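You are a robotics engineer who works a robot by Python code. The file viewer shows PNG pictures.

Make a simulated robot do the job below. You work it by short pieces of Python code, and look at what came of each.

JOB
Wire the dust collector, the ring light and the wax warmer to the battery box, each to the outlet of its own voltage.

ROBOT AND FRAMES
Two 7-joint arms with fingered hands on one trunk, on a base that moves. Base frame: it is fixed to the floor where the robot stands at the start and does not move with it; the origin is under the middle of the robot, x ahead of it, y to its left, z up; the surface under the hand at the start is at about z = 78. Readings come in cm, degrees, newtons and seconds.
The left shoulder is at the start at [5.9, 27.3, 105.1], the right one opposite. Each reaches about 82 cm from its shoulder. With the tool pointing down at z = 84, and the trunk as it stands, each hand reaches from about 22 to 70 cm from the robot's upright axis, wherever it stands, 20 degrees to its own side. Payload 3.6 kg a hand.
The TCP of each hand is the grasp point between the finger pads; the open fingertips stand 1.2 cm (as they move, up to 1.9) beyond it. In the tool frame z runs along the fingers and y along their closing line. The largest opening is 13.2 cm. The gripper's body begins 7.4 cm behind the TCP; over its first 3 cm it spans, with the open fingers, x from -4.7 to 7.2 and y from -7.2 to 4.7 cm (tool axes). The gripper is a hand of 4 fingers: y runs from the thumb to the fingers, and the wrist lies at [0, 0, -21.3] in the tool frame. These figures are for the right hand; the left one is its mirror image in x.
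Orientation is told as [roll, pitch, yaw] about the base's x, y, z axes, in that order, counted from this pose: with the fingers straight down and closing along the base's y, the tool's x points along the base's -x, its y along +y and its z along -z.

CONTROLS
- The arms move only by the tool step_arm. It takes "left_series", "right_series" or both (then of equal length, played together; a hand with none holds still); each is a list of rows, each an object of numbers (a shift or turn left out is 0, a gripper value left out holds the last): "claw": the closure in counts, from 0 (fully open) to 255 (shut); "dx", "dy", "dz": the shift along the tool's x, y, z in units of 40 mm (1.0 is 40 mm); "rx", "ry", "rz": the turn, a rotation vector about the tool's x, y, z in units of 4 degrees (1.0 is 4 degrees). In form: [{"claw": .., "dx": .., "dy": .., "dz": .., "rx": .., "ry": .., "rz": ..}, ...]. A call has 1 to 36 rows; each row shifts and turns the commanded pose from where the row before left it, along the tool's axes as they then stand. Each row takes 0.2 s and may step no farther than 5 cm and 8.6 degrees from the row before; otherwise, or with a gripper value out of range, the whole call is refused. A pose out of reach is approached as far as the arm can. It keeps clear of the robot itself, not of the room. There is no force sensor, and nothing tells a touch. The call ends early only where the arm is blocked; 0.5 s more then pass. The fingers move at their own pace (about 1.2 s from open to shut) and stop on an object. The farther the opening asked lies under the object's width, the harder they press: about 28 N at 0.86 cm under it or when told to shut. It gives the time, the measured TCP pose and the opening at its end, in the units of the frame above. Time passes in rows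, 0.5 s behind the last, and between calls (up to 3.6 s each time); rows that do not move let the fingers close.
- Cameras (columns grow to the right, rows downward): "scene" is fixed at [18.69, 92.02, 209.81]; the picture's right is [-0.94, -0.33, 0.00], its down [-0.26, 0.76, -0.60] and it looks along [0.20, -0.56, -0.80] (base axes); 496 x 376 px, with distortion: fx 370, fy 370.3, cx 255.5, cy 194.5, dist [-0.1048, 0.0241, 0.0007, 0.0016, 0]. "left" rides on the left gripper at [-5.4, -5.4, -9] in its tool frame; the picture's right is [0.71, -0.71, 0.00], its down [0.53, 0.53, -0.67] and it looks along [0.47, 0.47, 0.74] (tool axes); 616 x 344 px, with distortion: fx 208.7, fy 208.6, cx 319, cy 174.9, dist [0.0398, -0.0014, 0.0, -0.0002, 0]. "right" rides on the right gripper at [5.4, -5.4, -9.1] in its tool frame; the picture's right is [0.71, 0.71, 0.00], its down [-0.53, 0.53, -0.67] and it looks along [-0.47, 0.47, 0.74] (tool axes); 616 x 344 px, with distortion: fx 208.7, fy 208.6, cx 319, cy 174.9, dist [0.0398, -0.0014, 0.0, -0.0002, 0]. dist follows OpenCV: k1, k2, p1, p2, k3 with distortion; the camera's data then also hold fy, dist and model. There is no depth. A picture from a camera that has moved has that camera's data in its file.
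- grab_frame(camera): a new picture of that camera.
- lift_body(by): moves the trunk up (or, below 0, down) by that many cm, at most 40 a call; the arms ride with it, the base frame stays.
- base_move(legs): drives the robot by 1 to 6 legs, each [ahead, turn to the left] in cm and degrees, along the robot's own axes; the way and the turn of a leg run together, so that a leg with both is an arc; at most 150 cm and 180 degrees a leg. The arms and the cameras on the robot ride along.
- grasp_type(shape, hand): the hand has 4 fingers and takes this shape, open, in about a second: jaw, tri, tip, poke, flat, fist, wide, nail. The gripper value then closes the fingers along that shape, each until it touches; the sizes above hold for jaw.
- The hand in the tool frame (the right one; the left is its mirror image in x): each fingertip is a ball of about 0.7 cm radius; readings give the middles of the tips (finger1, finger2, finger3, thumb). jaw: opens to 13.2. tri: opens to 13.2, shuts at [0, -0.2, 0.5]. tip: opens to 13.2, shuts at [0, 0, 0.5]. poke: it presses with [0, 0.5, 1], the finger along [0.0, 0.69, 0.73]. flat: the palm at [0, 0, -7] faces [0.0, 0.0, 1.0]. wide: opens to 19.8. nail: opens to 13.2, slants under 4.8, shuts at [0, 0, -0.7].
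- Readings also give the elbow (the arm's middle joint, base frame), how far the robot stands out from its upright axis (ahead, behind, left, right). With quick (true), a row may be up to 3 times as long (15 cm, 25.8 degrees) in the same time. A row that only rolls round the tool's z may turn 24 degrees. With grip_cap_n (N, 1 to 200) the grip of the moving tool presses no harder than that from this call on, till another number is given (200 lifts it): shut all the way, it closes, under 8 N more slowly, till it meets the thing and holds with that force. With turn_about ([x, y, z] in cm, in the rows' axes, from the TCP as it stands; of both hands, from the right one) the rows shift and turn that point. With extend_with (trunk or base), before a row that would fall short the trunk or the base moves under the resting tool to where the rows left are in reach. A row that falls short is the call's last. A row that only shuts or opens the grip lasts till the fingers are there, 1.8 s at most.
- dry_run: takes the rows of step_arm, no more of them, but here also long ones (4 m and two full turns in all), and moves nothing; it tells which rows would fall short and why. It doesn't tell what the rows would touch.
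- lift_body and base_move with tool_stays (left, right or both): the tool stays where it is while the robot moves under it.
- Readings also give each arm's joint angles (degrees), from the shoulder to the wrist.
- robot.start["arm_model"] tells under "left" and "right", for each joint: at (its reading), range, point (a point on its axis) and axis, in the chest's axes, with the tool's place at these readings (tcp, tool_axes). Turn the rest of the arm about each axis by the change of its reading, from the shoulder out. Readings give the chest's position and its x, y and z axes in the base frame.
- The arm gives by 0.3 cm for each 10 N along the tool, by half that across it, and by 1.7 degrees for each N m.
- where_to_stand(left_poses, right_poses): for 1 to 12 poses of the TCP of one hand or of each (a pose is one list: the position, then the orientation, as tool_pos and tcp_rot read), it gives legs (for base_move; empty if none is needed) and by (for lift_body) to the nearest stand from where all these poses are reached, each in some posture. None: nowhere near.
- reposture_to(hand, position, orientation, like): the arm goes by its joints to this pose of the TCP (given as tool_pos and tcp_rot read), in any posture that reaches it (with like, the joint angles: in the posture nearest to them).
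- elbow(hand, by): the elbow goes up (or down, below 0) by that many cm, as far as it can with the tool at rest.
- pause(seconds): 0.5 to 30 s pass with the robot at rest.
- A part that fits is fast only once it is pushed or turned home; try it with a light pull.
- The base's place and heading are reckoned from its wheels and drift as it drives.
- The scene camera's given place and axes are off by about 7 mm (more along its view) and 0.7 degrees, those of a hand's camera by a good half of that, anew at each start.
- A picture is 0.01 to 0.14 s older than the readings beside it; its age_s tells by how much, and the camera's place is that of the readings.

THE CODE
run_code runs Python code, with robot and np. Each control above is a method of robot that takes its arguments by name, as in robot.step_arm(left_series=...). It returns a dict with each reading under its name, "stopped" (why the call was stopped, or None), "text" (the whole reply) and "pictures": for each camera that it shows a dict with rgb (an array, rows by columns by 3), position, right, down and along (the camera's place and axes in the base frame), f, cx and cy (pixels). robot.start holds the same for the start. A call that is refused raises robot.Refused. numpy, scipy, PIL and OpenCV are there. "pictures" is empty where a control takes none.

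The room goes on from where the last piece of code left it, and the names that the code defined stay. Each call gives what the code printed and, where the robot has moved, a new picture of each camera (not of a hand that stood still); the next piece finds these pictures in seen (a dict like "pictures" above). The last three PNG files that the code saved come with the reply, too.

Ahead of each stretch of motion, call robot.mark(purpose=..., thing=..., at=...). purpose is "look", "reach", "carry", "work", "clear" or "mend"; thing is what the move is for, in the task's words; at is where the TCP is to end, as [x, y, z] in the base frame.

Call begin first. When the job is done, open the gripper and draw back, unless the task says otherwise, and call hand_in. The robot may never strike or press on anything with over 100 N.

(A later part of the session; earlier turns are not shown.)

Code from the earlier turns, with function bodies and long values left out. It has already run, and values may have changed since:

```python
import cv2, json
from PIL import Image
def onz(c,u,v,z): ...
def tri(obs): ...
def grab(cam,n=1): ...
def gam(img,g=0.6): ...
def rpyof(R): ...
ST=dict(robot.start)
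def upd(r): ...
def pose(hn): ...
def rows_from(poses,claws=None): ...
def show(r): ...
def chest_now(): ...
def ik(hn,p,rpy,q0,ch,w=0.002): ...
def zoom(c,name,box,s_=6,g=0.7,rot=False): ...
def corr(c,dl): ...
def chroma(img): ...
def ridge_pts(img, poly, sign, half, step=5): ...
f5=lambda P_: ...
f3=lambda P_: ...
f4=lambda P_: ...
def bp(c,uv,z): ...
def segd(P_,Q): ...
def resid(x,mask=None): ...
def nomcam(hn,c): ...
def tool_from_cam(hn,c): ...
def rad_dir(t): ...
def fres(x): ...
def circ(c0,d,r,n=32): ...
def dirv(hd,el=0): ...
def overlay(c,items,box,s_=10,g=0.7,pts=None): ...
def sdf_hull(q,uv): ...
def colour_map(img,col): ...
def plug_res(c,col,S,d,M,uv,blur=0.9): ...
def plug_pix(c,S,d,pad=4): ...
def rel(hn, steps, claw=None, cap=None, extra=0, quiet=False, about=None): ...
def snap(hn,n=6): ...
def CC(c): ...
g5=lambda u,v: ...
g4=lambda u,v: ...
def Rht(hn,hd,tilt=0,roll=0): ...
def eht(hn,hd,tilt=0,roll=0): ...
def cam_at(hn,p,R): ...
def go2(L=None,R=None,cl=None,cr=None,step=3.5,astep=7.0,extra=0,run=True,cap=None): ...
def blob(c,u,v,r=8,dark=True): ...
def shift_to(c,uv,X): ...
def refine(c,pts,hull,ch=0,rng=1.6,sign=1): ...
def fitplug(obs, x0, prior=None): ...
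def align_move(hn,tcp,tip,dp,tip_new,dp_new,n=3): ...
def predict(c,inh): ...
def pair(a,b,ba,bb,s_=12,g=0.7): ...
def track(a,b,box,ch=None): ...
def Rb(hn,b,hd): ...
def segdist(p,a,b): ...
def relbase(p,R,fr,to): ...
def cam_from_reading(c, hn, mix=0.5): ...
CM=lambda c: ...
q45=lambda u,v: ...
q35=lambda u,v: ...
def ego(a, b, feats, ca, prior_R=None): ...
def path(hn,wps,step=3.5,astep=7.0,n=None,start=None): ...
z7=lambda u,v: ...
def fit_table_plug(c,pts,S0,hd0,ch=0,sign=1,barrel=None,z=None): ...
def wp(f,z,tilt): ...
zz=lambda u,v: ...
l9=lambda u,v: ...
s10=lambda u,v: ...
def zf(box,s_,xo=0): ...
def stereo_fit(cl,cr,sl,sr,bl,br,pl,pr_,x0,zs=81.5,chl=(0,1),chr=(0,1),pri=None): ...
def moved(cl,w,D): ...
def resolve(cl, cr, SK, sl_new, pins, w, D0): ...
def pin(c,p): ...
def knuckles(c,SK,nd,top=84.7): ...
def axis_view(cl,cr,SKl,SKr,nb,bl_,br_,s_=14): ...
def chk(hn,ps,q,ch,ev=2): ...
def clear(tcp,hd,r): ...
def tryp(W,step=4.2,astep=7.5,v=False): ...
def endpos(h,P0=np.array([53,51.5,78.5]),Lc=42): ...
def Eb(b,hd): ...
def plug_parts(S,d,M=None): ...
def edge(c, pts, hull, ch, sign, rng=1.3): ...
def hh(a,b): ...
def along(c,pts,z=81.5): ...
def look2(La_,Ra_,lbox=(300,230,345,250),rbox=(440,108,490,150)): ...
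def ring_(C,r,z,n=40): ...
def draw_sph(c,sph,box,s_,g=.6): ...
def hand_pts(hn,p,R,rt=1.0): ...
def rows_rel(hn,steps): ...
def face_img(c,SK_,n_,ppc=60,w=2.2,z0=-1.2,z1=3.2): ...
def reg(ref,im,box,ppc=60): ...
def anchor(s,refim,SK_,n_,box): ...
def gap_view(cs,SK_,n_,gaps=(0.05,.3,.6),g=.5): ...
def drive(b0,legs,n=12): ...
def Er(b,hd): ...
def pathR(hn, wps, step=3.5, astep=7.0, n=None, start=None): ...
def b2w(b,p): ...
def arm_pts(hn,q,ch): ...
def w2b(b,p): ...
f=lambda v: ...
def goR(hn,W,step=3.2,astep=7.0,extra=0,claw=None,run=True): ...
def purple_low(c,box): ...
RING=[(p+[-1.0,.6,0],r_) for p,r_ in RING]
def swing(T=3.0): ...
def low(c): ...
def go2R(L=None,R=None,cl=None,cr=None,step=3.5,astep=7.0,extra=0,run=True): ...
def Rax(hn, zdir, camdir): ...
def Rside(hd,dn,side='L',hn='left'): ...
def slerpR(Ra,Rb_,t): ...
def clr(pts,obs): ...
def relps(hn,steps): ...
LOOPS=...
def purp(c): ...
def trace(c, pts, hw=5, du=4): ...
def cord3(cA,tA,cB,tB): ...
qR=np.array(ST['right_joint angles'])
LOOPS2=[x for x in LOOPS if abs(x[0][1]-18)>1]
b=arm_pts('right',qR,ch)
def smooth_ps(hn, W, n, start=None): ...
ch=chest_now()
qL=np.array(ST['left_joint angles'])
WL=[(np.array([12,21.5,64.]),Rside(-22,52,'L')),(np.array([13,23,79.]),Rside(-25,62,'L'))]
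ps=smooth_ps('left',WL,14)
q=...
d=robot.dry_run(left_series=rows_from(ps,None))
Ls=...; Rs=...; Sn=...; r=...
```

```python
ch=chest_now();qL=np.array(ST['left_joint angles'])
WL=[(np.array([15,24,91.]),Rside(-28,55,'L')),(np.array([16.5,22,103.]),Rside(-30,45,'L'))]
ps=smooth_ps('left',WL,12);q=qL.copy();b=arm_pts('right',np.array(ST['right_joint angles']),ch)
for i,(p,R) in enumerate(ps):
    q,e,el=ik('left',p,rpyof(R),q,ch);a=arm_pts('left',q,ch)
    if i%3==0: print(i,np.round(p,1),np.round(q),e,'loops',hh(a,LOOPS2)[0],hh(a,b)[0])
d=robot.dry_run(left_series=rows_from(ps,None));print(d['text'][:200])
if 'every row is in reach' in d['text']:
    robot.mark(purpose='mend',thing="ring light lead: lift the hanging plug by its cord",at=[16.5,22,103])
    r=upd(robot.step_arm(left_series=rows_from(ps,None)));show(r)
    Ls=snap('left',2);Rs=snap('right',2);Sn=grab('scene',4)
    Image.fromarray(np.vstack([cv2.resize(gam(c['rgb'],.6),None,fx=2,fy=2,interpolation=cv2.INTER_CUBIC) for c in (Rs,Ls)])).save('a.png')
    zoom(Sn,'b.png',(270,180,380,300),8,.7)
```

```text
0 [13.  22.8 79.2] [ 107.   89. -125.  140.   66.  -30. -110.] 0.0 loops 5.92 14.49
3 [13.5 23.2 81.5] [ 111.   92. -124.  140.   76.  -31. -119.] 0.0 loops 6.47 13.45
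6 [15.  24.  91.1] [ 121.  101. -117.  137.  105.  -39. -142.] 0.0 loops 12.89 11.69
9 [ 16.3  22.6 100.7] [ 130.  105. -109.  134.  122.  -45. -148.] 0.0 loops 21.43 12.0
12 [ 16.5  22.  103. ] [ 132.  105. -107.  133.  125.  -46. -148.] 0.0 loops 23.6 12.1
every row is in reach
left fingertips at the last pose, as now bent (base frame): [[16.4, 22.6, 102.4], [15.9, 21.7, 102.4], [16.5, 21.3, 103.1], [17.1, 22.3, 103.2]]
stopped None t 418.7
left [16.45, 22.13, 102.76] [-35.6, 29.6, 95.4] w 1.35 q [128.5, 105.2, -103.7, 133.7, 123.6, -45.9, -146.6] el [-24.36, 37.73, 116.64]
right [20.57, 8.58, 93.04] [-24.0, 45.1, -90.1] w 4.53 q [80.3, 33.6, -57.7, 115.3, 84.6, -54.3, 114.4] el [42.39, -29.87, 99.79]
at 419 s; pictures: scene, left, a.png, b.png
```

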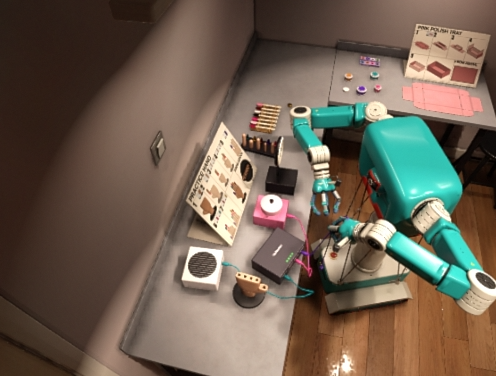

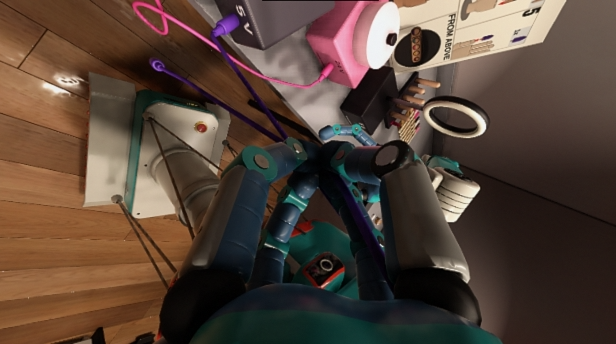

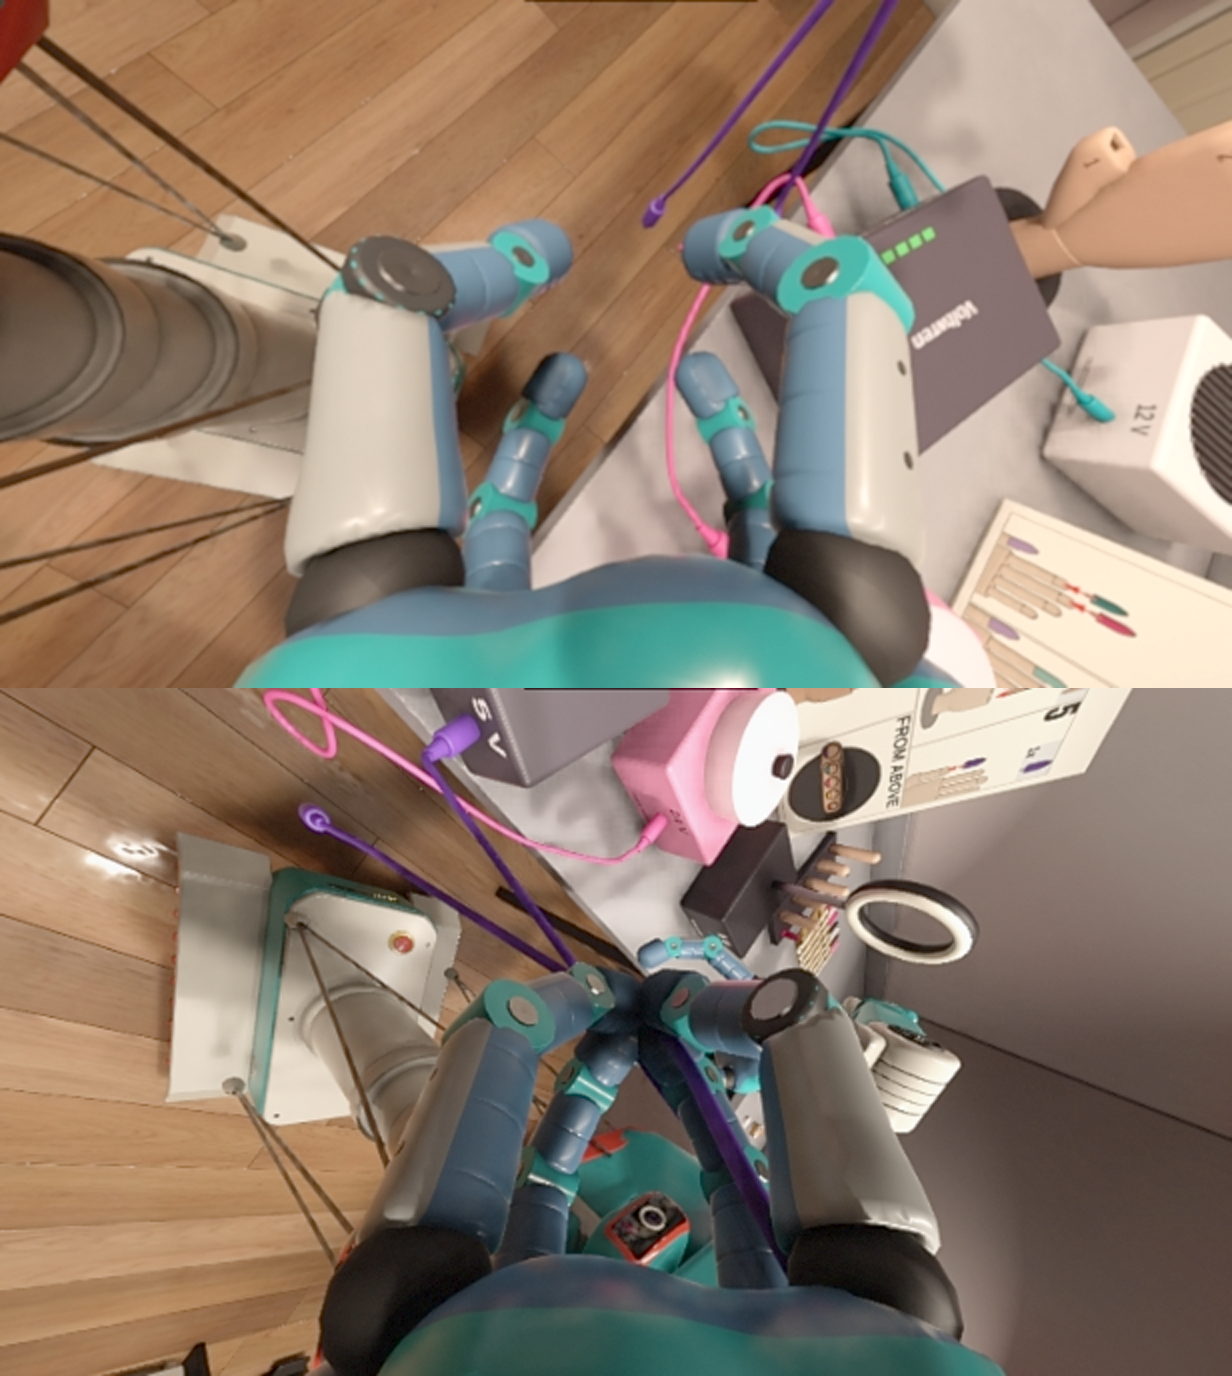

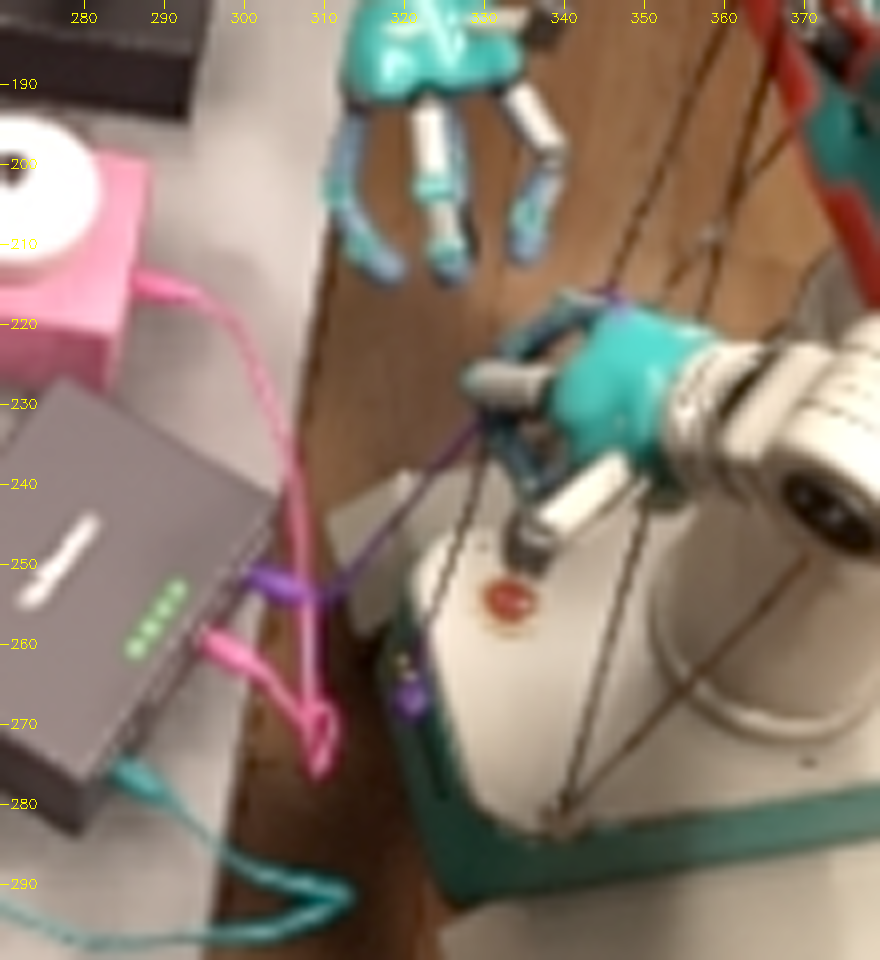

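```python
Rs=snap('right',10);Sn=grab('scene',10);Ls=snap('left',8)
zoom(Rs,'a.png',(330,50,570,290),5,.6)
zoom(Sn,'b.png',(230,205,330,305),10,.7)
zoom(Ls,'c.png',(170,0,370,100),6,.55)
```

```text
at 419 s; pictures: a.png, b.png, c.png
```

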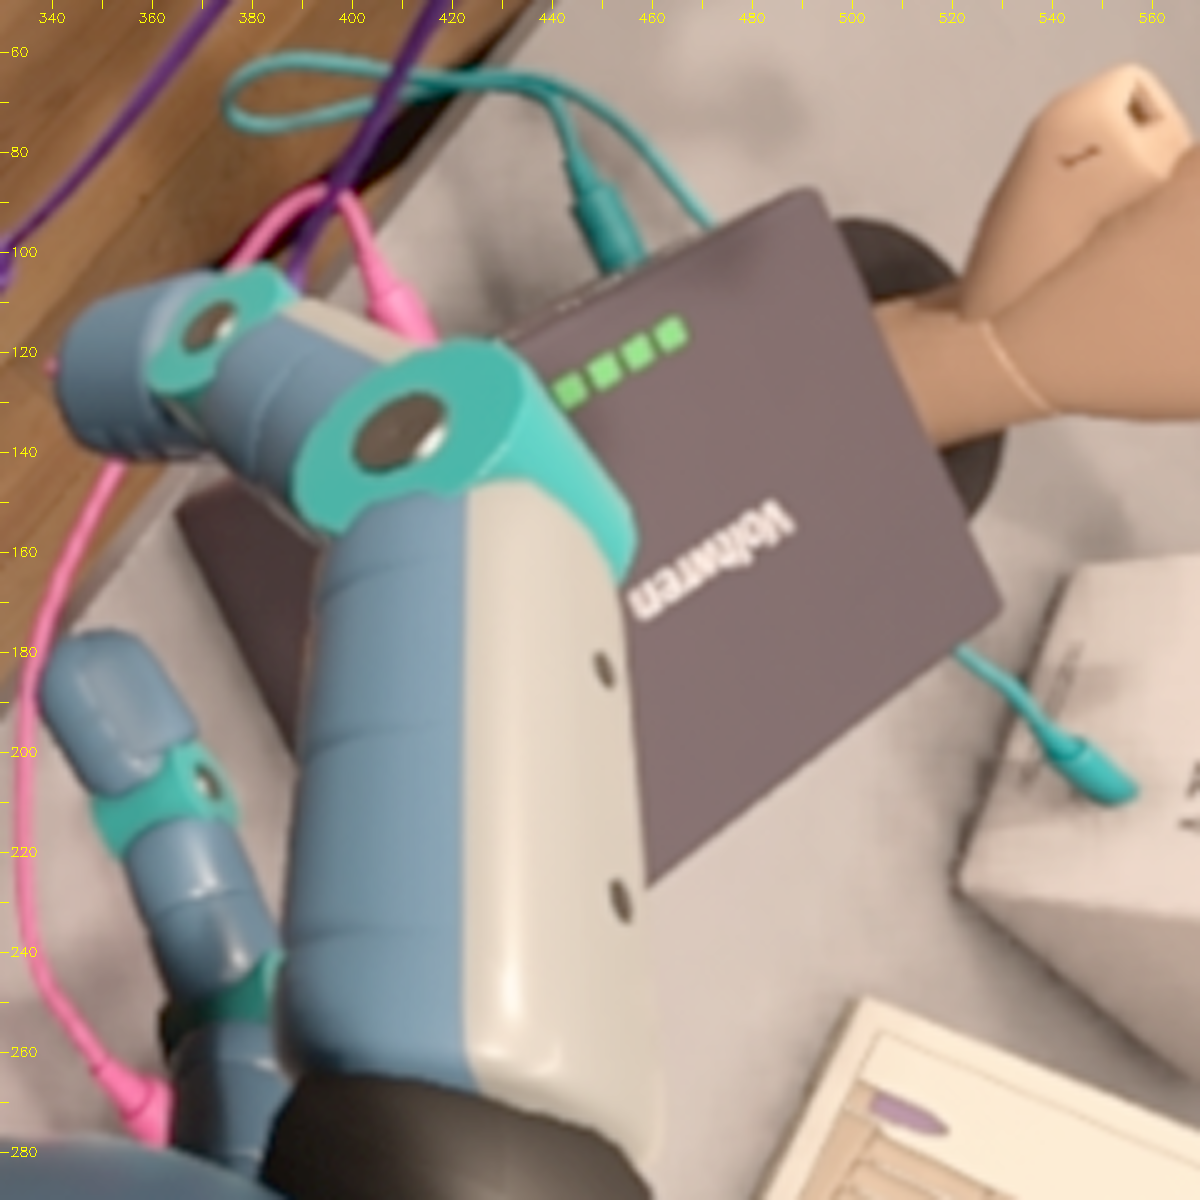

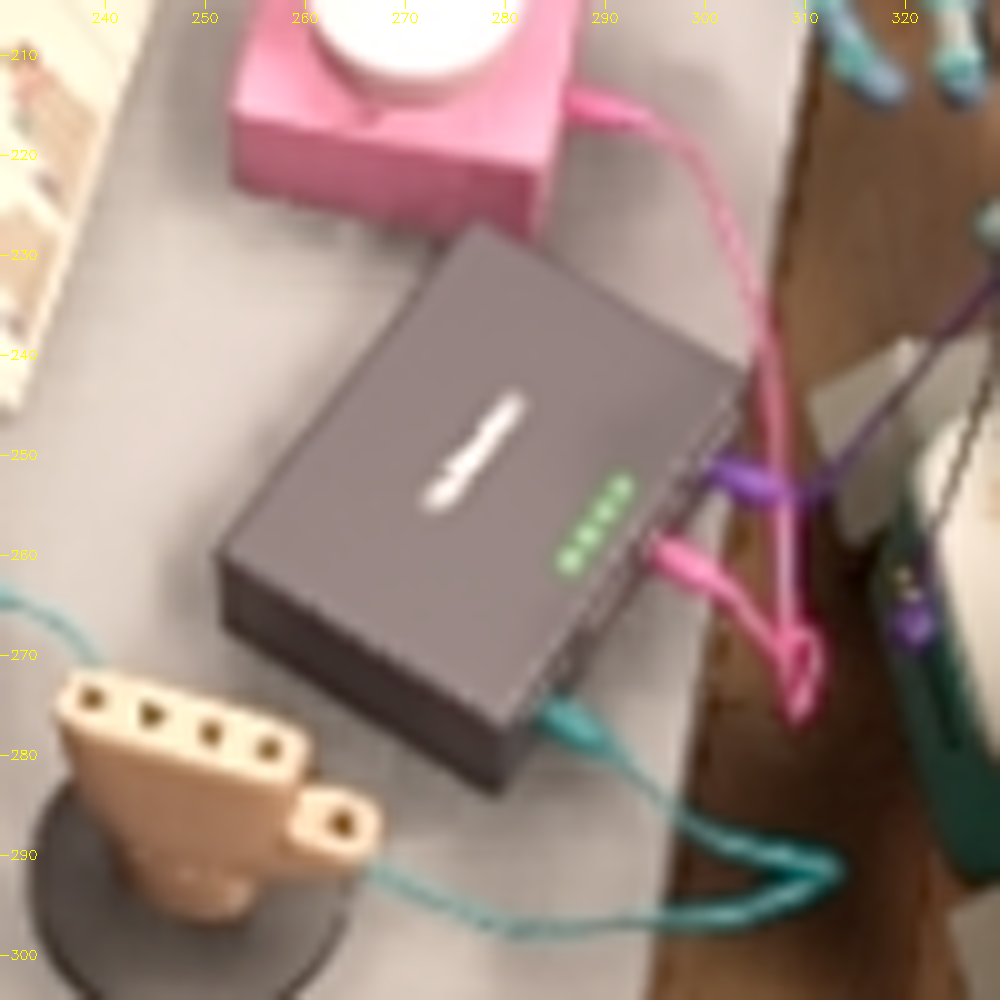

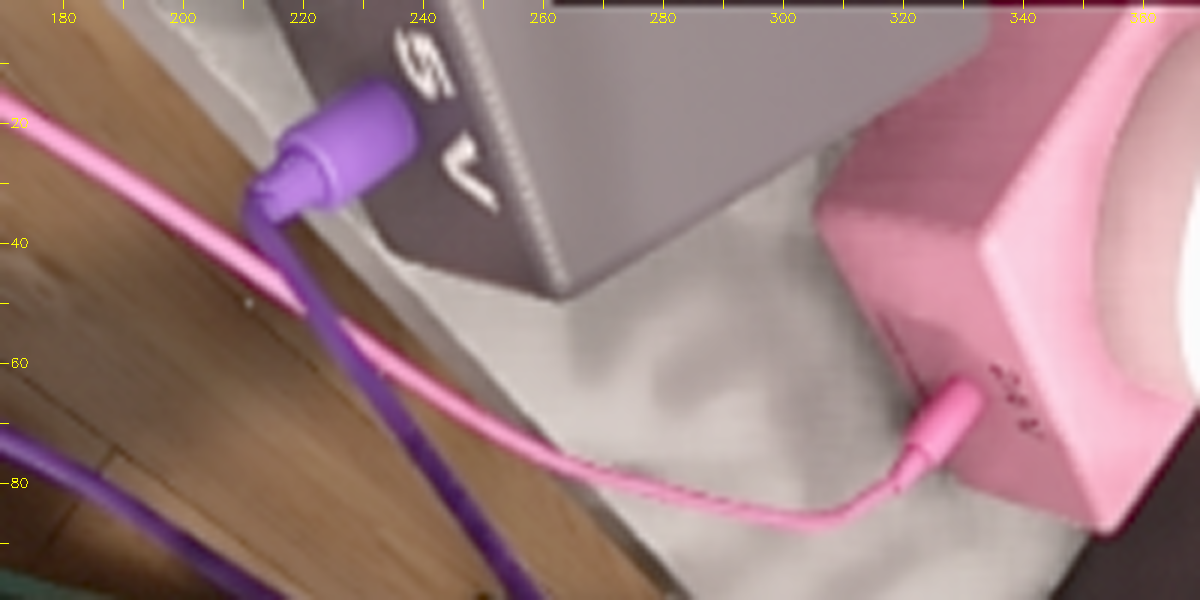

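```python
S0=robot.start['pictures']['scene'];zoom(S0,'a.png',(230,205,330,305),10,.7)
off=np.array([1.6,-.2,-.7])
now=[(304,242),(279.7,276.6),(251.3,260),(277,226.7)]
P1=np.array([onz(Sn,u,v,84.7+.7)+off for u,v in now]);print(np.round(P1,1),P1.mean(0))
cr_=CM(Rs);cl_=CM(Ls)
print([np.round(onz(cr_,u,v,84.7),1) for u,v in((492,86),(530,171))],np.round(onz(cl_,263,49,84.7),1),np.round(onz(cr_,364.5,152,78.1),1),np.round(onz(cl_,235,42,78.1),1))
print(tri([(cr_,364.5,152),(cl_,235,42)]))
```

```text
[[25.7 19.9 84.7]
 [30.3 36.6 84.7]
 [42.2 33.7 84.7]
 [37.5 16.8 84.7]] [33.91 26.77 84.7 ]
[array([29.7, 37. , 84.7]), array([41.8, 33.5, 84.7])] [25.3 19.5 84.7] [25.3 20.  78.1] [25.3 19.4 78.1]
(array([25.17, 19.63, 78.73]), [0.04, 0.04])
at 419 s; pictures: a.png
```

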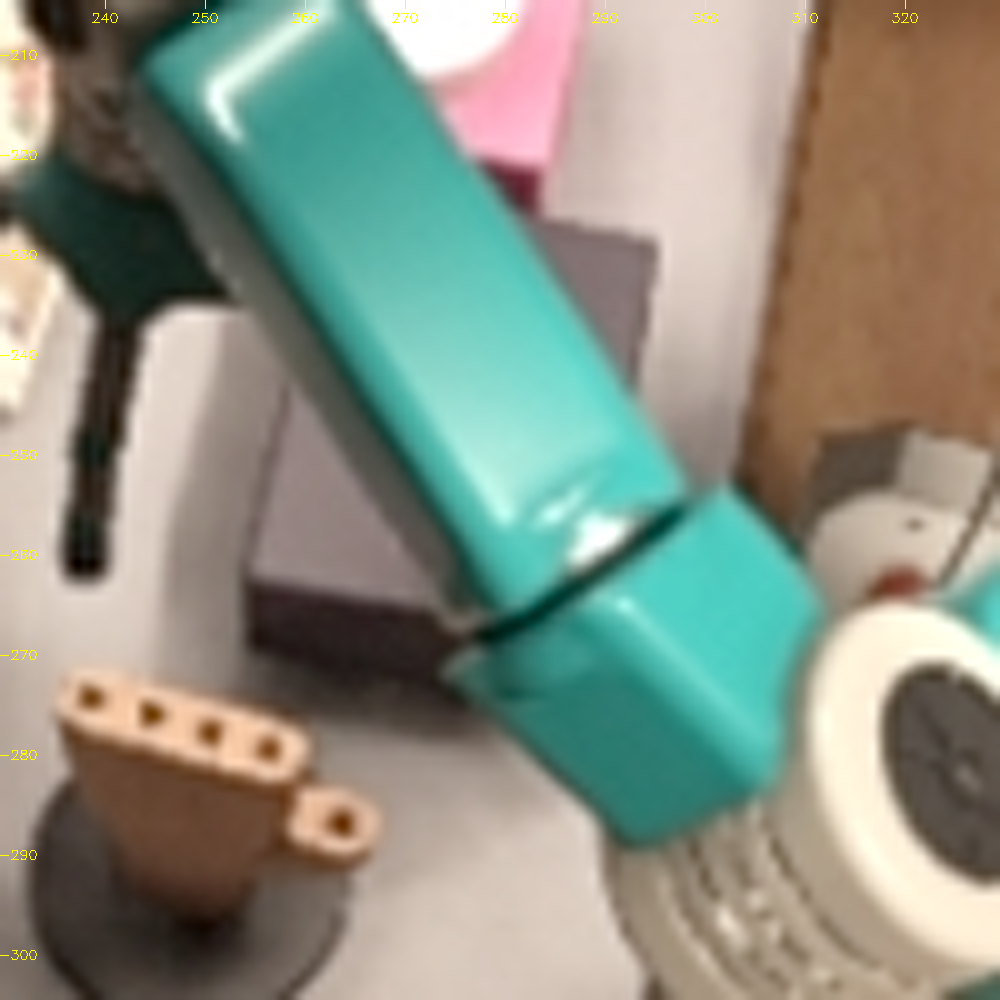

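```python
print([np.round(onz(S0,u,v,85.4)+off,1) for u,v in((295,229),(254,263))])
A_=np.array([22.7,23.05,81.45])
latT=np.array([-1,-1,0])/2**.5
pl_,Rl_=pose('left');uT=np.cross([0,0,1.],latT);uT*=np.sign((Rl_@uT)[2]);print(uT)
Kt=np.array([0,0,-7.5])+3.5*uT-2*latT
def dK(p,R): return round(float(np.linalg.norm(p+R@Kt-A_)),1),round(float(np.linalg.norm(p-A_)),1)
def Adir(p,R):
    v=R.T@(A_-(p+R@Kt));return np.round([v@uT,v@latT,v[2]])
ch=chest_now();qL=np.array(ST['left_joint angles']);b=arm_pts('right',np.array(ST['right_joint angles']),ch)
print(dK(pl_,Rl_),Adir(pl_,Rl_))
WL=[(np.array([14,24.5,93.]),Rside(-32,62,'L')),(np.array([6,31,81.]),Rside(-40,82,'L')),(np.array([1,36,75.]),Rside(-45,88,'L'))]
ps=smooth_ps('left',WL,16);q=qL.copy()
for i,(p,R) in enumerate(ps):
    q,e,el=ik('left',p,rpyof(R),q,ch);a=arm_pts('left',q,ch)
    if i%2==0: print(i,np.round(p,1),np.round(q),e,np.round(el),dK(p,R),Adir(p,R),'loops',hh(a,LOOPS2)[0])
d=robot.dry_run(left_series=rows_from(ps,None));print(d['text'][:200])
```

```text
[array([30.5, 15.5, 84.7]), array([40.8, 34.6, 84.7])]
[ 0.71 -0.71  0.  ]
(30.7, 22.2) [-15.   6.  26.]
0 [ 16.4  22.1 102.8] [ 128.  105. -104.  134.  124.  -46. -147.] 0.0 [-24.  37. 117.] (30.7, 22.2) [-15.   6.  26.] loops 23.39
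2 [ 16.4  22.2 102.2] [ 128.  105. -104.  134.  123.  -46. -147.] 0.0 [-24.  38. 117.] (30.2, 21.7) [-14.   6.  26.] loops 22.89
4 [15.8 22.8 99.2] [ 126.  103. -106.  134.  120.  -48. -146.] 0.0 [-23.  38. 117.] (27.5, 19.0) [-10.   6.  25.] loops 20.1
6 [14.2 24.3 93.5] [ 122.  100. -110.  134.  113.  -51. -146.] 0.0 [-22.  38. 117.] (22.7, 14.8) [-2.  5. 22.] loops 15.52
8 [10.6 27.3 86.9] [ 117.   99. -116.  134.  105.  -55. -150.] 0.0 [-21.  39. 116.] (18.5, 13.9) [ 7.  6. 16.] loops 11.84
10 [ 6.2 30.8 81.3] [ 112.  100. -121.  133.   96.  -57. -156.] 0.0 [-22.  39. 115.] (18.3, 18.2) [14.  7. 10.] loops 10.63
12 [ 3.  33.9 77.2] [ 106.  101. -126.  131.   89.  -55. -163.] 0.0 [-22.  39. 114.] (20.6, 22.9) [19.  8.  5.] loops 11.82
14 [ 1.3 35.7 75.3] [ 104.  101. -128.  129.   87.  -53. -167.] 0.0 [-23.  39. 113.] (22.5, 25.7) [21.  8.  2.] loops 13.47
16 [ 1. 36. 75.] [ 104.  102. -128.  128.   86.  -53. -167.] 0.0 [-23.  39. 113.] (22.8, 26.1) [21.  8.  2.] loops 13.56
every row is in reach
left fingertips at the last pose, as now bent (base frame): [[0.9, 36.5, 74.9], [0.2, 35.8, 74.9], [0.9, 35.1, 74.9], [1.8, 35.8, 74.9]]
at 419 s; pictures: scene
```

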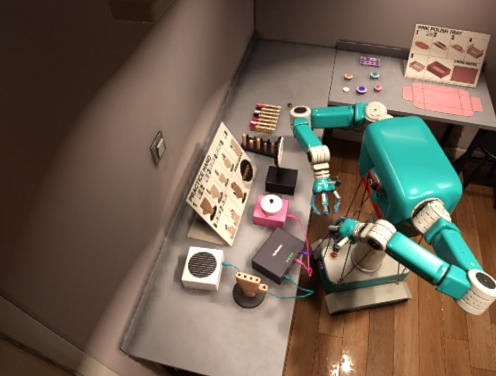

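```python
WL=[(np.array([14,25,93.]),Rside(-22,60,'L')),(np.array([6,32,84.]),Rside(-10,80,'L')),(np.array([-1.5,37.5,81.]),Rside(-15,88,'L'))]
ps=smooth_ps('left',WL,16);q=qL.copy()
for i,(p,R) in enumerate(ps):
    q,e,el=ik('left',p,rpyof(R),q,ch);a=arm_pts('left',q,ch)
    if i%2==0: print(i,np.round(p,1),np.round(q),e,np.round(el),dK(p,R),Adir(p,R),'loops',hh(a,LOOPS2)[0])
d=robot.dry_run(left_series=rows_from(ps,None));print(d['text'][:200])
if 'every row is in reach' in d['text'] and max(dK(p,R)[0] for p,R in ps[1:])<=30.7:
    robot.mark(purpose='mend',thing="ring light lead: slacken the cord and free it from the finger",at=[-1.5,37.5,81])
    r=upd(robot.step_arm(left_series=rows_from(ps,None)));show(r)
    Ls=snap('left',3);Rs=snap('right',3);Sn=grab('scene',6)
    Image.fromarray(np.vstack([cv2.resize(gam(c['rgb'],.6),None,fx=2,fy=2,interpolation=cv2.INTER_CUBIC) for c in (Rs,Ls)])).save('a.png')
    zoom(Sn,'b.png',(270,220,420,350),7,.7)
```

```text
0 [ 16.4  22.1 102.8] [ 128.  105. -104.  134.  124.  -46. -147.] 0.0 [-24.  37. 117.] (30.7, 22.2) [-15.   6.  26.] loops 23.39
2 [ 16.4  22.2 102.2] [ 128.  105. -104.  134.  122.  -46. -146.] 0.0 [-24.  37. 117.] (30.2, 21.7) [-14.   6.  26.] loops 22.89
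4 [16.  22.8 99.4] [ 126.  104. -106.  136.  117.  -46. -141.] 0.0 [-24.  38. 116.] (27.6, 19.1) [-11.   5.  25.] loops 20.21
6 [14.4 24.6 93.9] [ 122.  103. -110.  138.  106.  -48. -133.] 0.0 [-23.  38. 116.] (23.0, 15.1) [-3.  4. 22.] loops 15.86
8 [10.7 28.1 88. ] [ 118.  102. -114.  138.   98.  -54. -125.] 0.0 [-23.  38. 116.] (19.1, 14.5) [ 6.  0. 18.] loops 12.21
10 [ 5.7 32.2 83.8] [ 114.  106. -119.  136.   94.  -61. -127.] 0.0 [-25.  38. 114.] (19.6, 19.4) [14. -4. 13.] loops 12.84
12 [ 1.3 35.6 81.7] [ 111.  111. -121.  133.   92.  -65. -138.] 0.0 [-27.  37. 113.] (22.9, 24.8) [20. -6.  9.] loops 15.9
14 [-1.1 37.2 81.1] [ 110.  114. -122.  131.   92.  -66. -145.] 0.0 [-29.  37. 113.] (25.2, 27.7) [23. -6.  8.] loops 17.67
16 [-1.5 37.5 81. ] [ 110.  115. -122.  131.   92.  -67. -146.] 0.0 [-29.  37. 113.] (25.6, 28.2) [24. -6.  8.] loops 17.98
every row is in reach
left fingertips at the last pose, as now bent (base frame): [[-1.9, 38.0, 80.9], [-2.2, 37.0, 80.9], [-1.2, 36.8, 80.9], [-0.8, 37.8, 80.9]]
stopped None t 422.2
left [-1.46, 37.38, 80.95] [-1.1, 1.8, 120.0] w 1.31 q [109.5, 114.9, -121.3, 130.9, 92.9, -67.0, -146.9] el [-29.55, 36.28, 113.05]
right [20.57, 8.46, 92.94] [-23.9, 45.1, -90.1] w 4.53 q [80.2, 33.6, -57.8, 115.3, 84.5, -54.2, 114.4] el [42.39, -29.87, 99.79]
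at 422 s; pictures: scene, left, a.png, b.png
```

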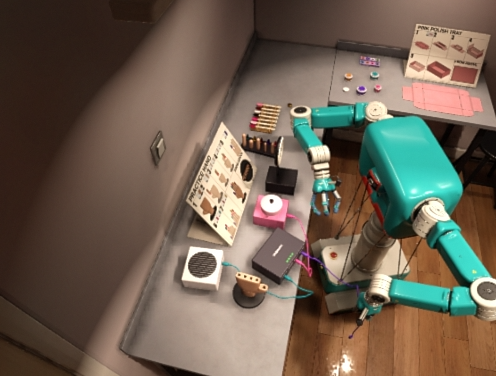

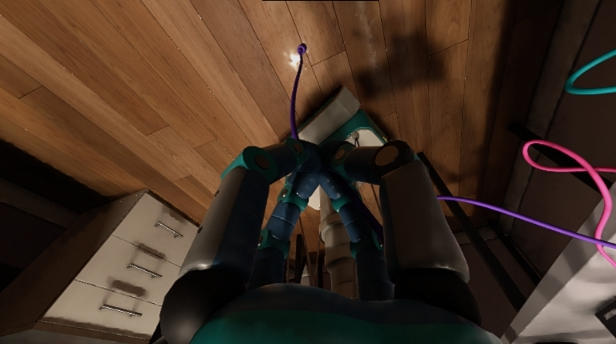

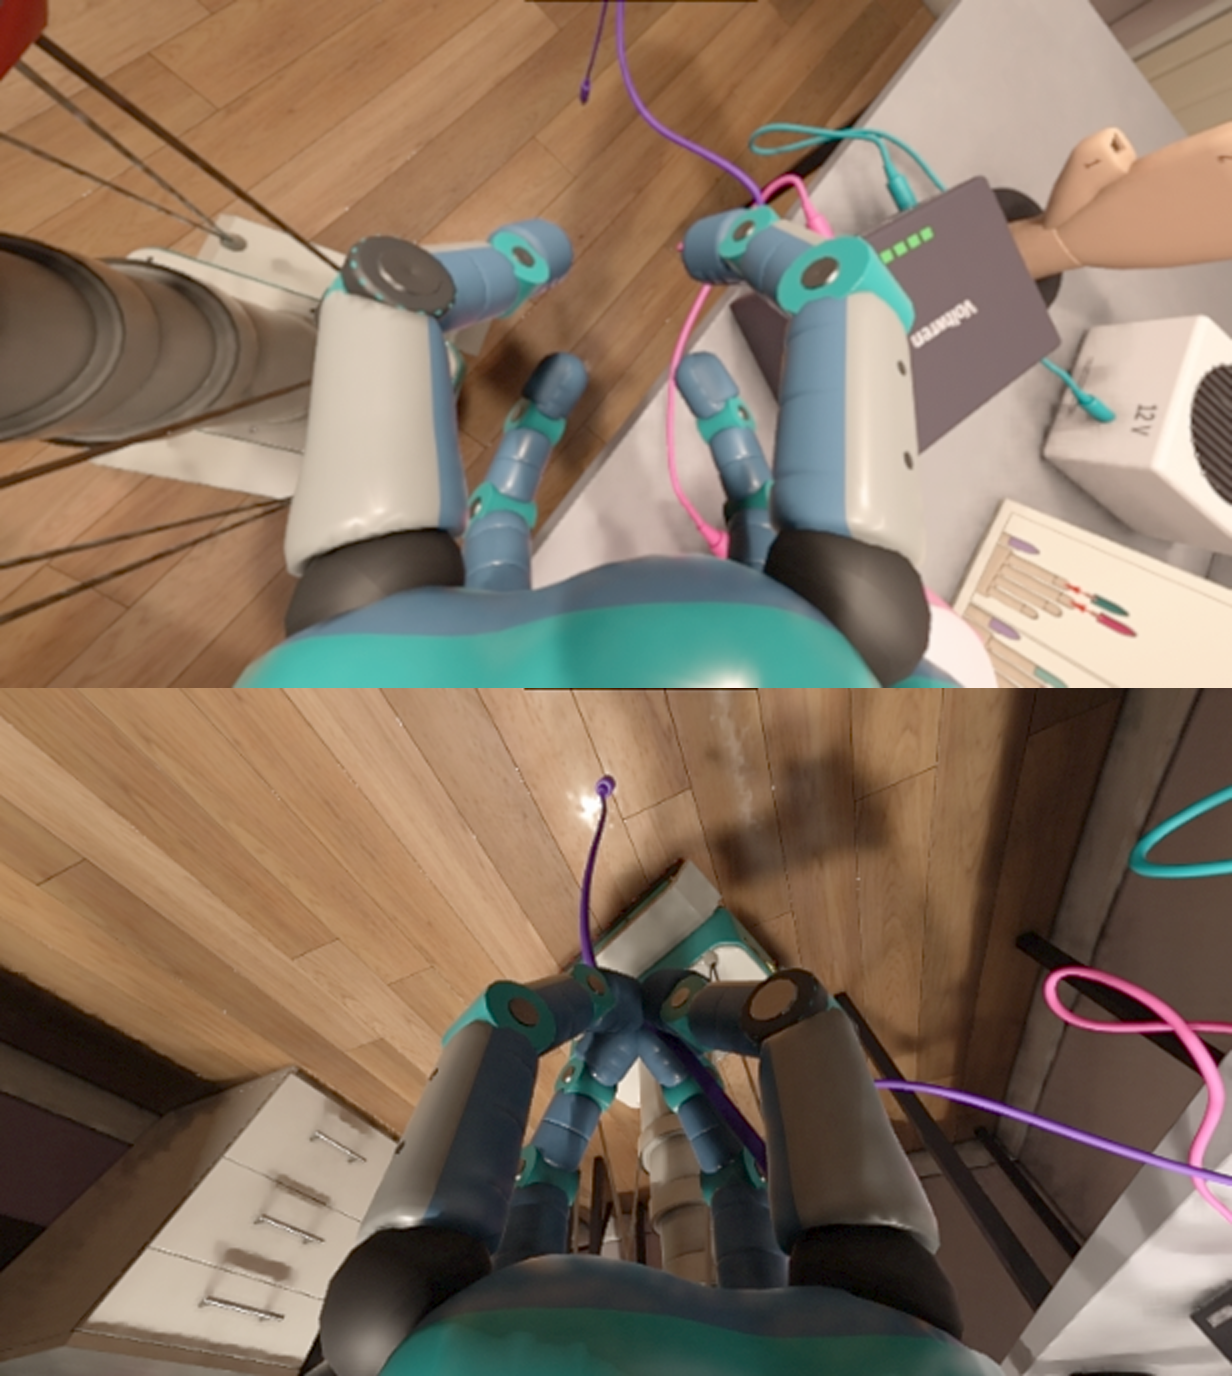

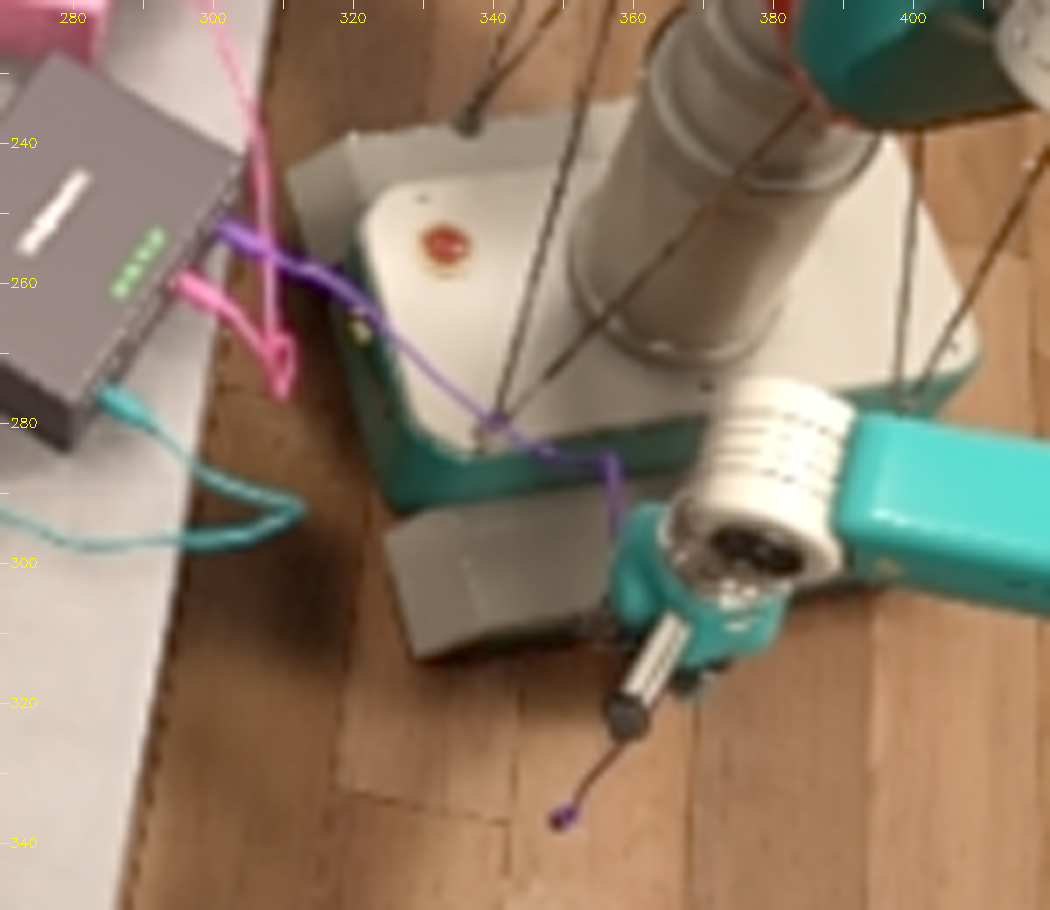

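```python
ch=chest_now();qL=np.array(ST['left_joint angles']);qR=np.array(ST['right_joint angles']);b=arm_pts('right',qR,ch)
def face_A(p,dn,dh=0):
    v=A_-np.array(p);return (np.array(p,float),Rside(np.degrees(np.arctan2(v[1],v[0]))+dh,dn,'L'))
WL=[face_A([-3,36,92],82,3),face_A([1,29,105],74),face_A([9,21,112.5],66,-3)]
ps=smooth_ps('left',WL,20);q=qL.copy()
for i,(p,R) in enumerate(ps):
    q,e,el=ik('left',p,rpyof(R),q,ch);a=arm_pts('left',q,ch)
    if i%2==0: print(i,np.round(p,1),np.round(q),e,np.round(el),dK(p,R),Adir(p,R),hh(a,b)[0])
d=robot.dry_run(left_series=rows_from(ps,None));print(d['text'][:300])
for hd,dn in((100,10),(112,10),(120,15)):
    Rh_=Rside(hd,dn,'T','right');Gh=np.array([9,21,87.5]);pr=pathR('right',[(Gh-9*Rh_[:,2],Rh_),(Gh,Rh_)]);q=qR.copy();print(hd,dn)
    for i,(p,R) in enumerate(pr):
        q,e,el=ik('right',p,rpyof(R),q,ch)
        if i%3==0 or i==len(pr)-1: print(' ',np.round(p,1),np.round(q),e,np.round(el),hh(arm_pts('right',q,ch),RING)[0])
```

```text
0 [-1.5 37.4 81. ] [ 109.  114. -122.  130.   93.  -66. -147.] 0.0 [-29.  37. 113.] (25.5, 28.1) [24. -6.  8.] 26.03
2 [-1.5 37.4 81.2] [ 109.  114. -121.  131.   93.  -67. -147.] 0.0 [-29.  36. 113.] (25.6, 28.1) [24. -5.  8.] 26.03
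4 [-2.  37.3 83.2] [ 111.  118. -119.  131.   96.  -71. -152.] 0.0 [-31.  36. 112.] (26.9, 28.6) [24. -4. 11.] 26.03
6 [-2.7 36.9 87.3] [ 115.  124. -113.  132.  101.  -78. -158.] 0.0 [-33.  34. 112.] (29.4, 29.5) [25. -1. 16.] 26.04
8 [-2.9 35.6 93.5] [ 121.  127. -104.  132.  110.  -88. -160.] 0.0 [-34.  33. 111.] (32.9, 31.0) [23.  1. 24.] 26.07
10 [ -1.3  32.5 100. ] [ 128.  124.  -96.  132.  119.  -94. -149.] 0.0 [-33.  34. 111.] (35.9, 31.8) [18.  1. 31.] 26.13
12 [  1.4  28.5 105.7] [ 135.  117.  -90.  131.  127.  -95. -132.] 0.0 [-30.  36. 114.] (38.5, 32.7) [11.  2. 37.] 24.27
14 [  4.8  24.8 109.5] [ 139.  108.  -86.  130.  128.  -92. -114.] 0.0 [-27.  36. 117.] (40.3, 33.4) [ 4.  2. 40.] 20.42
16 [  7.5  22.4 111.6] [ 141.  100.  -84.  129.  127.  -90. -100.] 0.0 [-23.  36. 120.] (41.3, 33.8) [-1.  2. 41.] 17.99
18 [  8.9  21.1 112.4] [141.  96. -83. 128. 126. -89. -93.] 0.0 [-22.  36. 122.] (41.7, 34.0) [-3.  3. 41.] 16.82
20 [  9.   21.  112.5] [142.  96. -83. 128. 126. -89. -92.] 0.0 [-22.  36. 122.] (41.7, 34.0) [-3.  3. 41.] 16.72
every row is in reach
left fingertips at the last pose, as now bent (base frame): [[8.4, 21.2, 112.3], [8.4, 20.3, 112.2], [9.3, 20.4, 112.6], [9.4, 21.5, 112.6]]
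100 10
  [20.6  8.5 92.9] [ 80.  34. -58. 115.  85. -54. 114.] 0.0 [ 42. -30. 100.] 4.83
  [17.8  8.6 92.2] [ 72.  32. -60. 124.  62. -46. 139.] 0.0 [ 42. -31.  96.] 7.4
  [14.3  9.5 91. ] [ 60.  24. -62. 130.  28. -48. 166.] 0.0 [ 38. -31.  88.] 12.46
  [ 9.8 14.4 88.5] [ 46.   7. -66. 121.   5. -49. 171.] 0.0 [ 29. -27.  80.] 19.38
  [ 9.  21.  87.5] [ 50.  -2. -65. 105.   5. -43. 171.] 0.0 [ 27. -23.  81.] 17.48
112 10
  [20.6  8.5 92.9] [ 80.  34. -58. 115.  85. -54. 114.] 0.0 [ 42. -30. 100.] 4.83
  [18.4  8.8 91.9] [ 70.  33. -58. 121.  70. -44. 129.] 0.0 [ 41. -32.  95.] 6.58
  [15.  10.5 90.3] [ 56.  24. -59. 124.  43. -37. 149.] 0.0 [ 37. -32.  86.] 11.83
  [10.1 17.7 88. ] [ 51.   7. -62. 109.  30. -35. 152.] 0.0 [ 31. -26.  82.] 15.98
  [ 9.  21.  87.5] [ 53.   2. -62. 101.  31. -33. 150.] 0.0 [ 29. -23.  83.] 15.9
120 15
  [20.6  8.5 92.9] [ 80.  34. -58. 115.  85. -54. 114.] 0.0 [ 42. -30. 100.] 4.83
  [18.5  9.1 92.2] [ 71.  32. -58. 118.  77. -44. 125.] 0.0 [ 41. -32.  95.] 5.88
  [14.  12.8 90.1] [ 60.  22. -60. 116.  57. -34. 141.] 0.0 [ 37. -29.  88.] 10.05
  [ 9.5 20.  87.8] [ 62.   7. -63. 100.  52. -32. 140.] 0.0 [ 33. -23.  87.] 12.07
  [ 9.  21.  87.5] [ 62.   5. -63.  98.  52. -31. 139.] 0.0 [ 32. -22.  87.] 12.12
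at 423 s; pictures: scene
```

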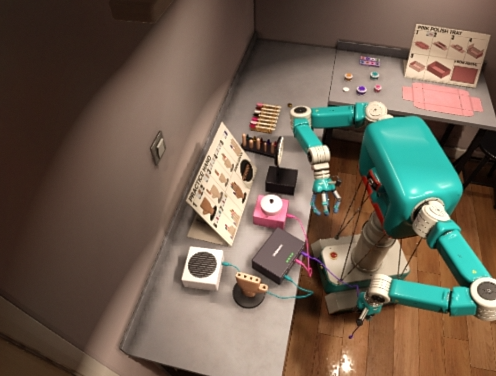

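```python
Ls=snap('left',12);Rs=snap('right',8);Sn=grab('scene',12)
zoom(Ls,'a.png',(290,130,480,300),6,.4)
zoom(Sn,'b.png',(335,270,385,325),18,.6)
cl_,cr_=CM(Ls),CM(Rs);pl_,Rl_=pose('left')
def T_(P_): v=Rl_.T@(P_-pl_);return np.round([v@uT,v@latT,v[2]],1)
tA=trace(Ls,[(442,198),(470,201),(520,217),(570,233),(612,245)],hw=6,du=10)
sc=dict(Sn);sc['position']=np.array(Sn['position'])+off
tS=np.array([(305,256,0),(315,259,0),(322,264,0),(330,271,0),(340,279,0),(347,284,0),(353,285,0),(357,285.5,0)],float)
for P_ in cord3(cl_,tA,sc,tS): print(np.round(P_,1),T_(P_))
for z in (83,85,87,89): print(z,T_(onz(sc,357,286,z)),T_(onz(sc,357.5,296,z)))
```

```text
[ 8.3 26.6 76.5] [12.1 -7.9  4.9]
[ 9.3 26.2 76.6] [13.1 -8.   4.9]
[10.2 25.8 76.6] [14.1 -8.2  4.9]
[11.  25.6 76.9] [14.9 -8.1  4.6]
[11.6 25.5 77.3] [15.6 -8.1  4.3]
[12.2 25.5 77.8] [16.1 -7.9  3.8]
[12.7 25.6 78.3] [16.6 -7.7  3.3]
[13.  25.7 78.9] [16.9 -7.5  2.7]
[13.4 25.8 79.4] [17.3 -7.4  2.2]
[13.8 25.8 79.9] [17.6 -7.2  1.8]
[14.1 25.9 80.3] [18.  -7.   1.3]
[14.5 25.9 80.7] [18.3 -6.9  0.9]
[14.8 26.  81.1] [18.6 -6.8  0.5]
[15.2 25.9 81.4] [19.  -6.8  0.2]
[15.5 25.9 81.8] [19.4 -6.7 -0.1]
[15.9 25.9 82. ] [19.8 -6.6 -0.3]
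[16.2 25.9 82.3] [20.1 -6.6 -0.6]
[16.7 25.7 82.5] [20.6 -6.6 -0.7]
83 [ 6.  -5.7 -1.8] [ 4.2 -2.4 -1.9]
85 [ 6.1 -4.7 -3.8] [ 4.3 -1.4 -3.9]
87 [ 6.2 -3.7 -5.8] [ 4.4 -0.5 -5.9]
89 [ 6.2 -2.7 -7.8] [ 4.5  0.5 -7.9]
at 423 s; pictures: a.png, b.png
```

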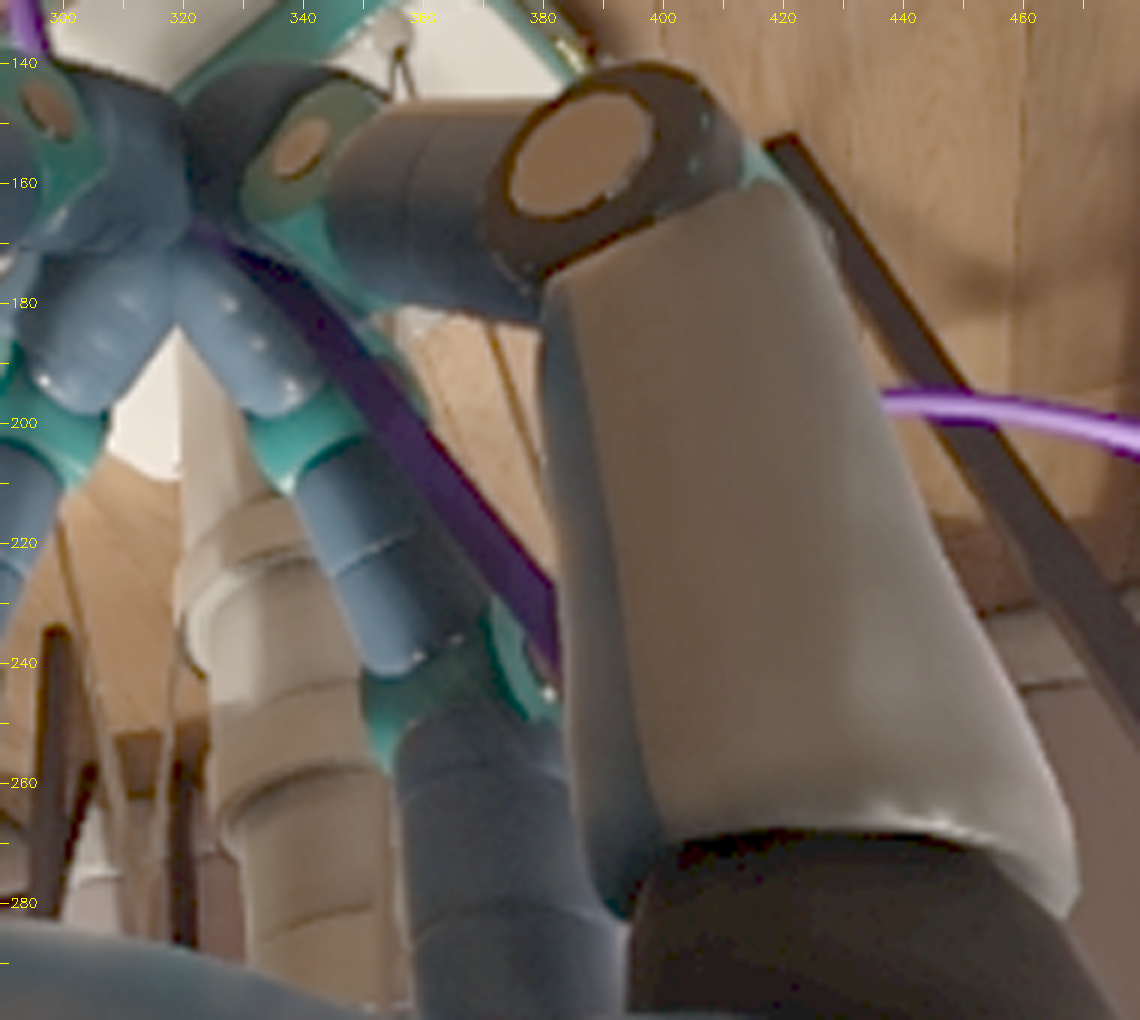

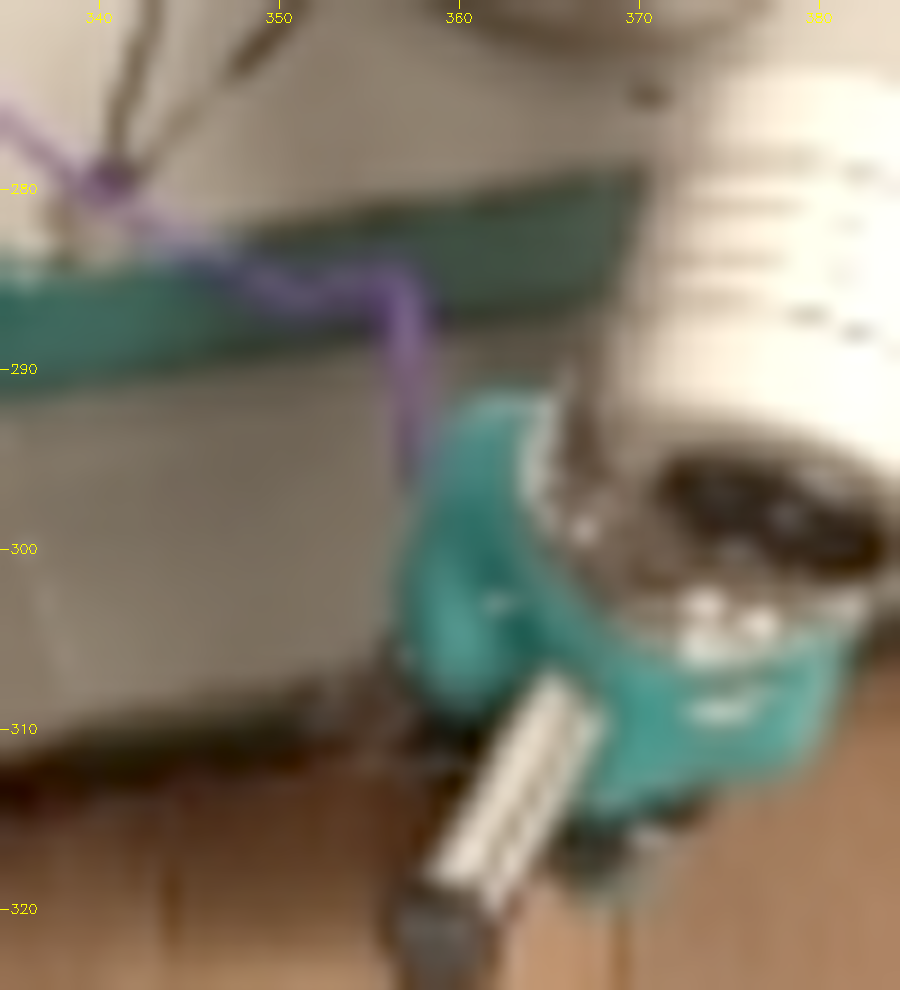

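```python
WL=[face_A([-6,37,91],84,6)]
ps=smooth_ps('left',WL,9);print([dK(*x) for x in ps[::3]])
d=robot.dry_run(left_series=rows_from(ps,None));print(d['text'][:100])
if 'every row is in reach' in d['text']:
    robot.mark(purpose='mend',thing="ring light lead: lift the hanging plug by its cord",at=[-6,37,91])
    r=upd(robot.step_arm(left_series=rows_from(ps,None)));show(r)
    Ls=snap('left',3);Rs=snap('right',3);Sn=grab('scene',6)
    Image.fromarray(np.vstack([cv2.resize(gam(c['rgb'],.5),None,fx=2,fy=2,interpolation=cv2.INTER_CUBIC) for c in (Rs,Ls)])).save('a.png')
    zoom(Sn,'b.png',(270,220,420,350),7,.7)
```

```text
[(25.5, 28.1), (27.0, 28.9), (32.0, 32.0), (33.9, 33.3)]
every row is in reach
left fingertips at the last pose, as now bent (base frame): [[-6.4, 37.5, 90.9
stopped None t 425.3
left [-6.01, 37.01, 91.12] [-4.4, 4.0, 114.5] w 1.31 q [117.3, 132.7, -104.4, 133.2, 105.8, -88.9, -161.8] el [-36.71, 31.42, 109.63]
right [20.56, 8.45, 92.95] [-23.9, 45.1, -90.1] w 4.53 q [80.4, 33.6, -57.6, 115.3, 84.7, -54.4, 114.5] el [42.24, -30.18, 99.9]
at 425 s; pictures: scene, left, a.png, b.png
```

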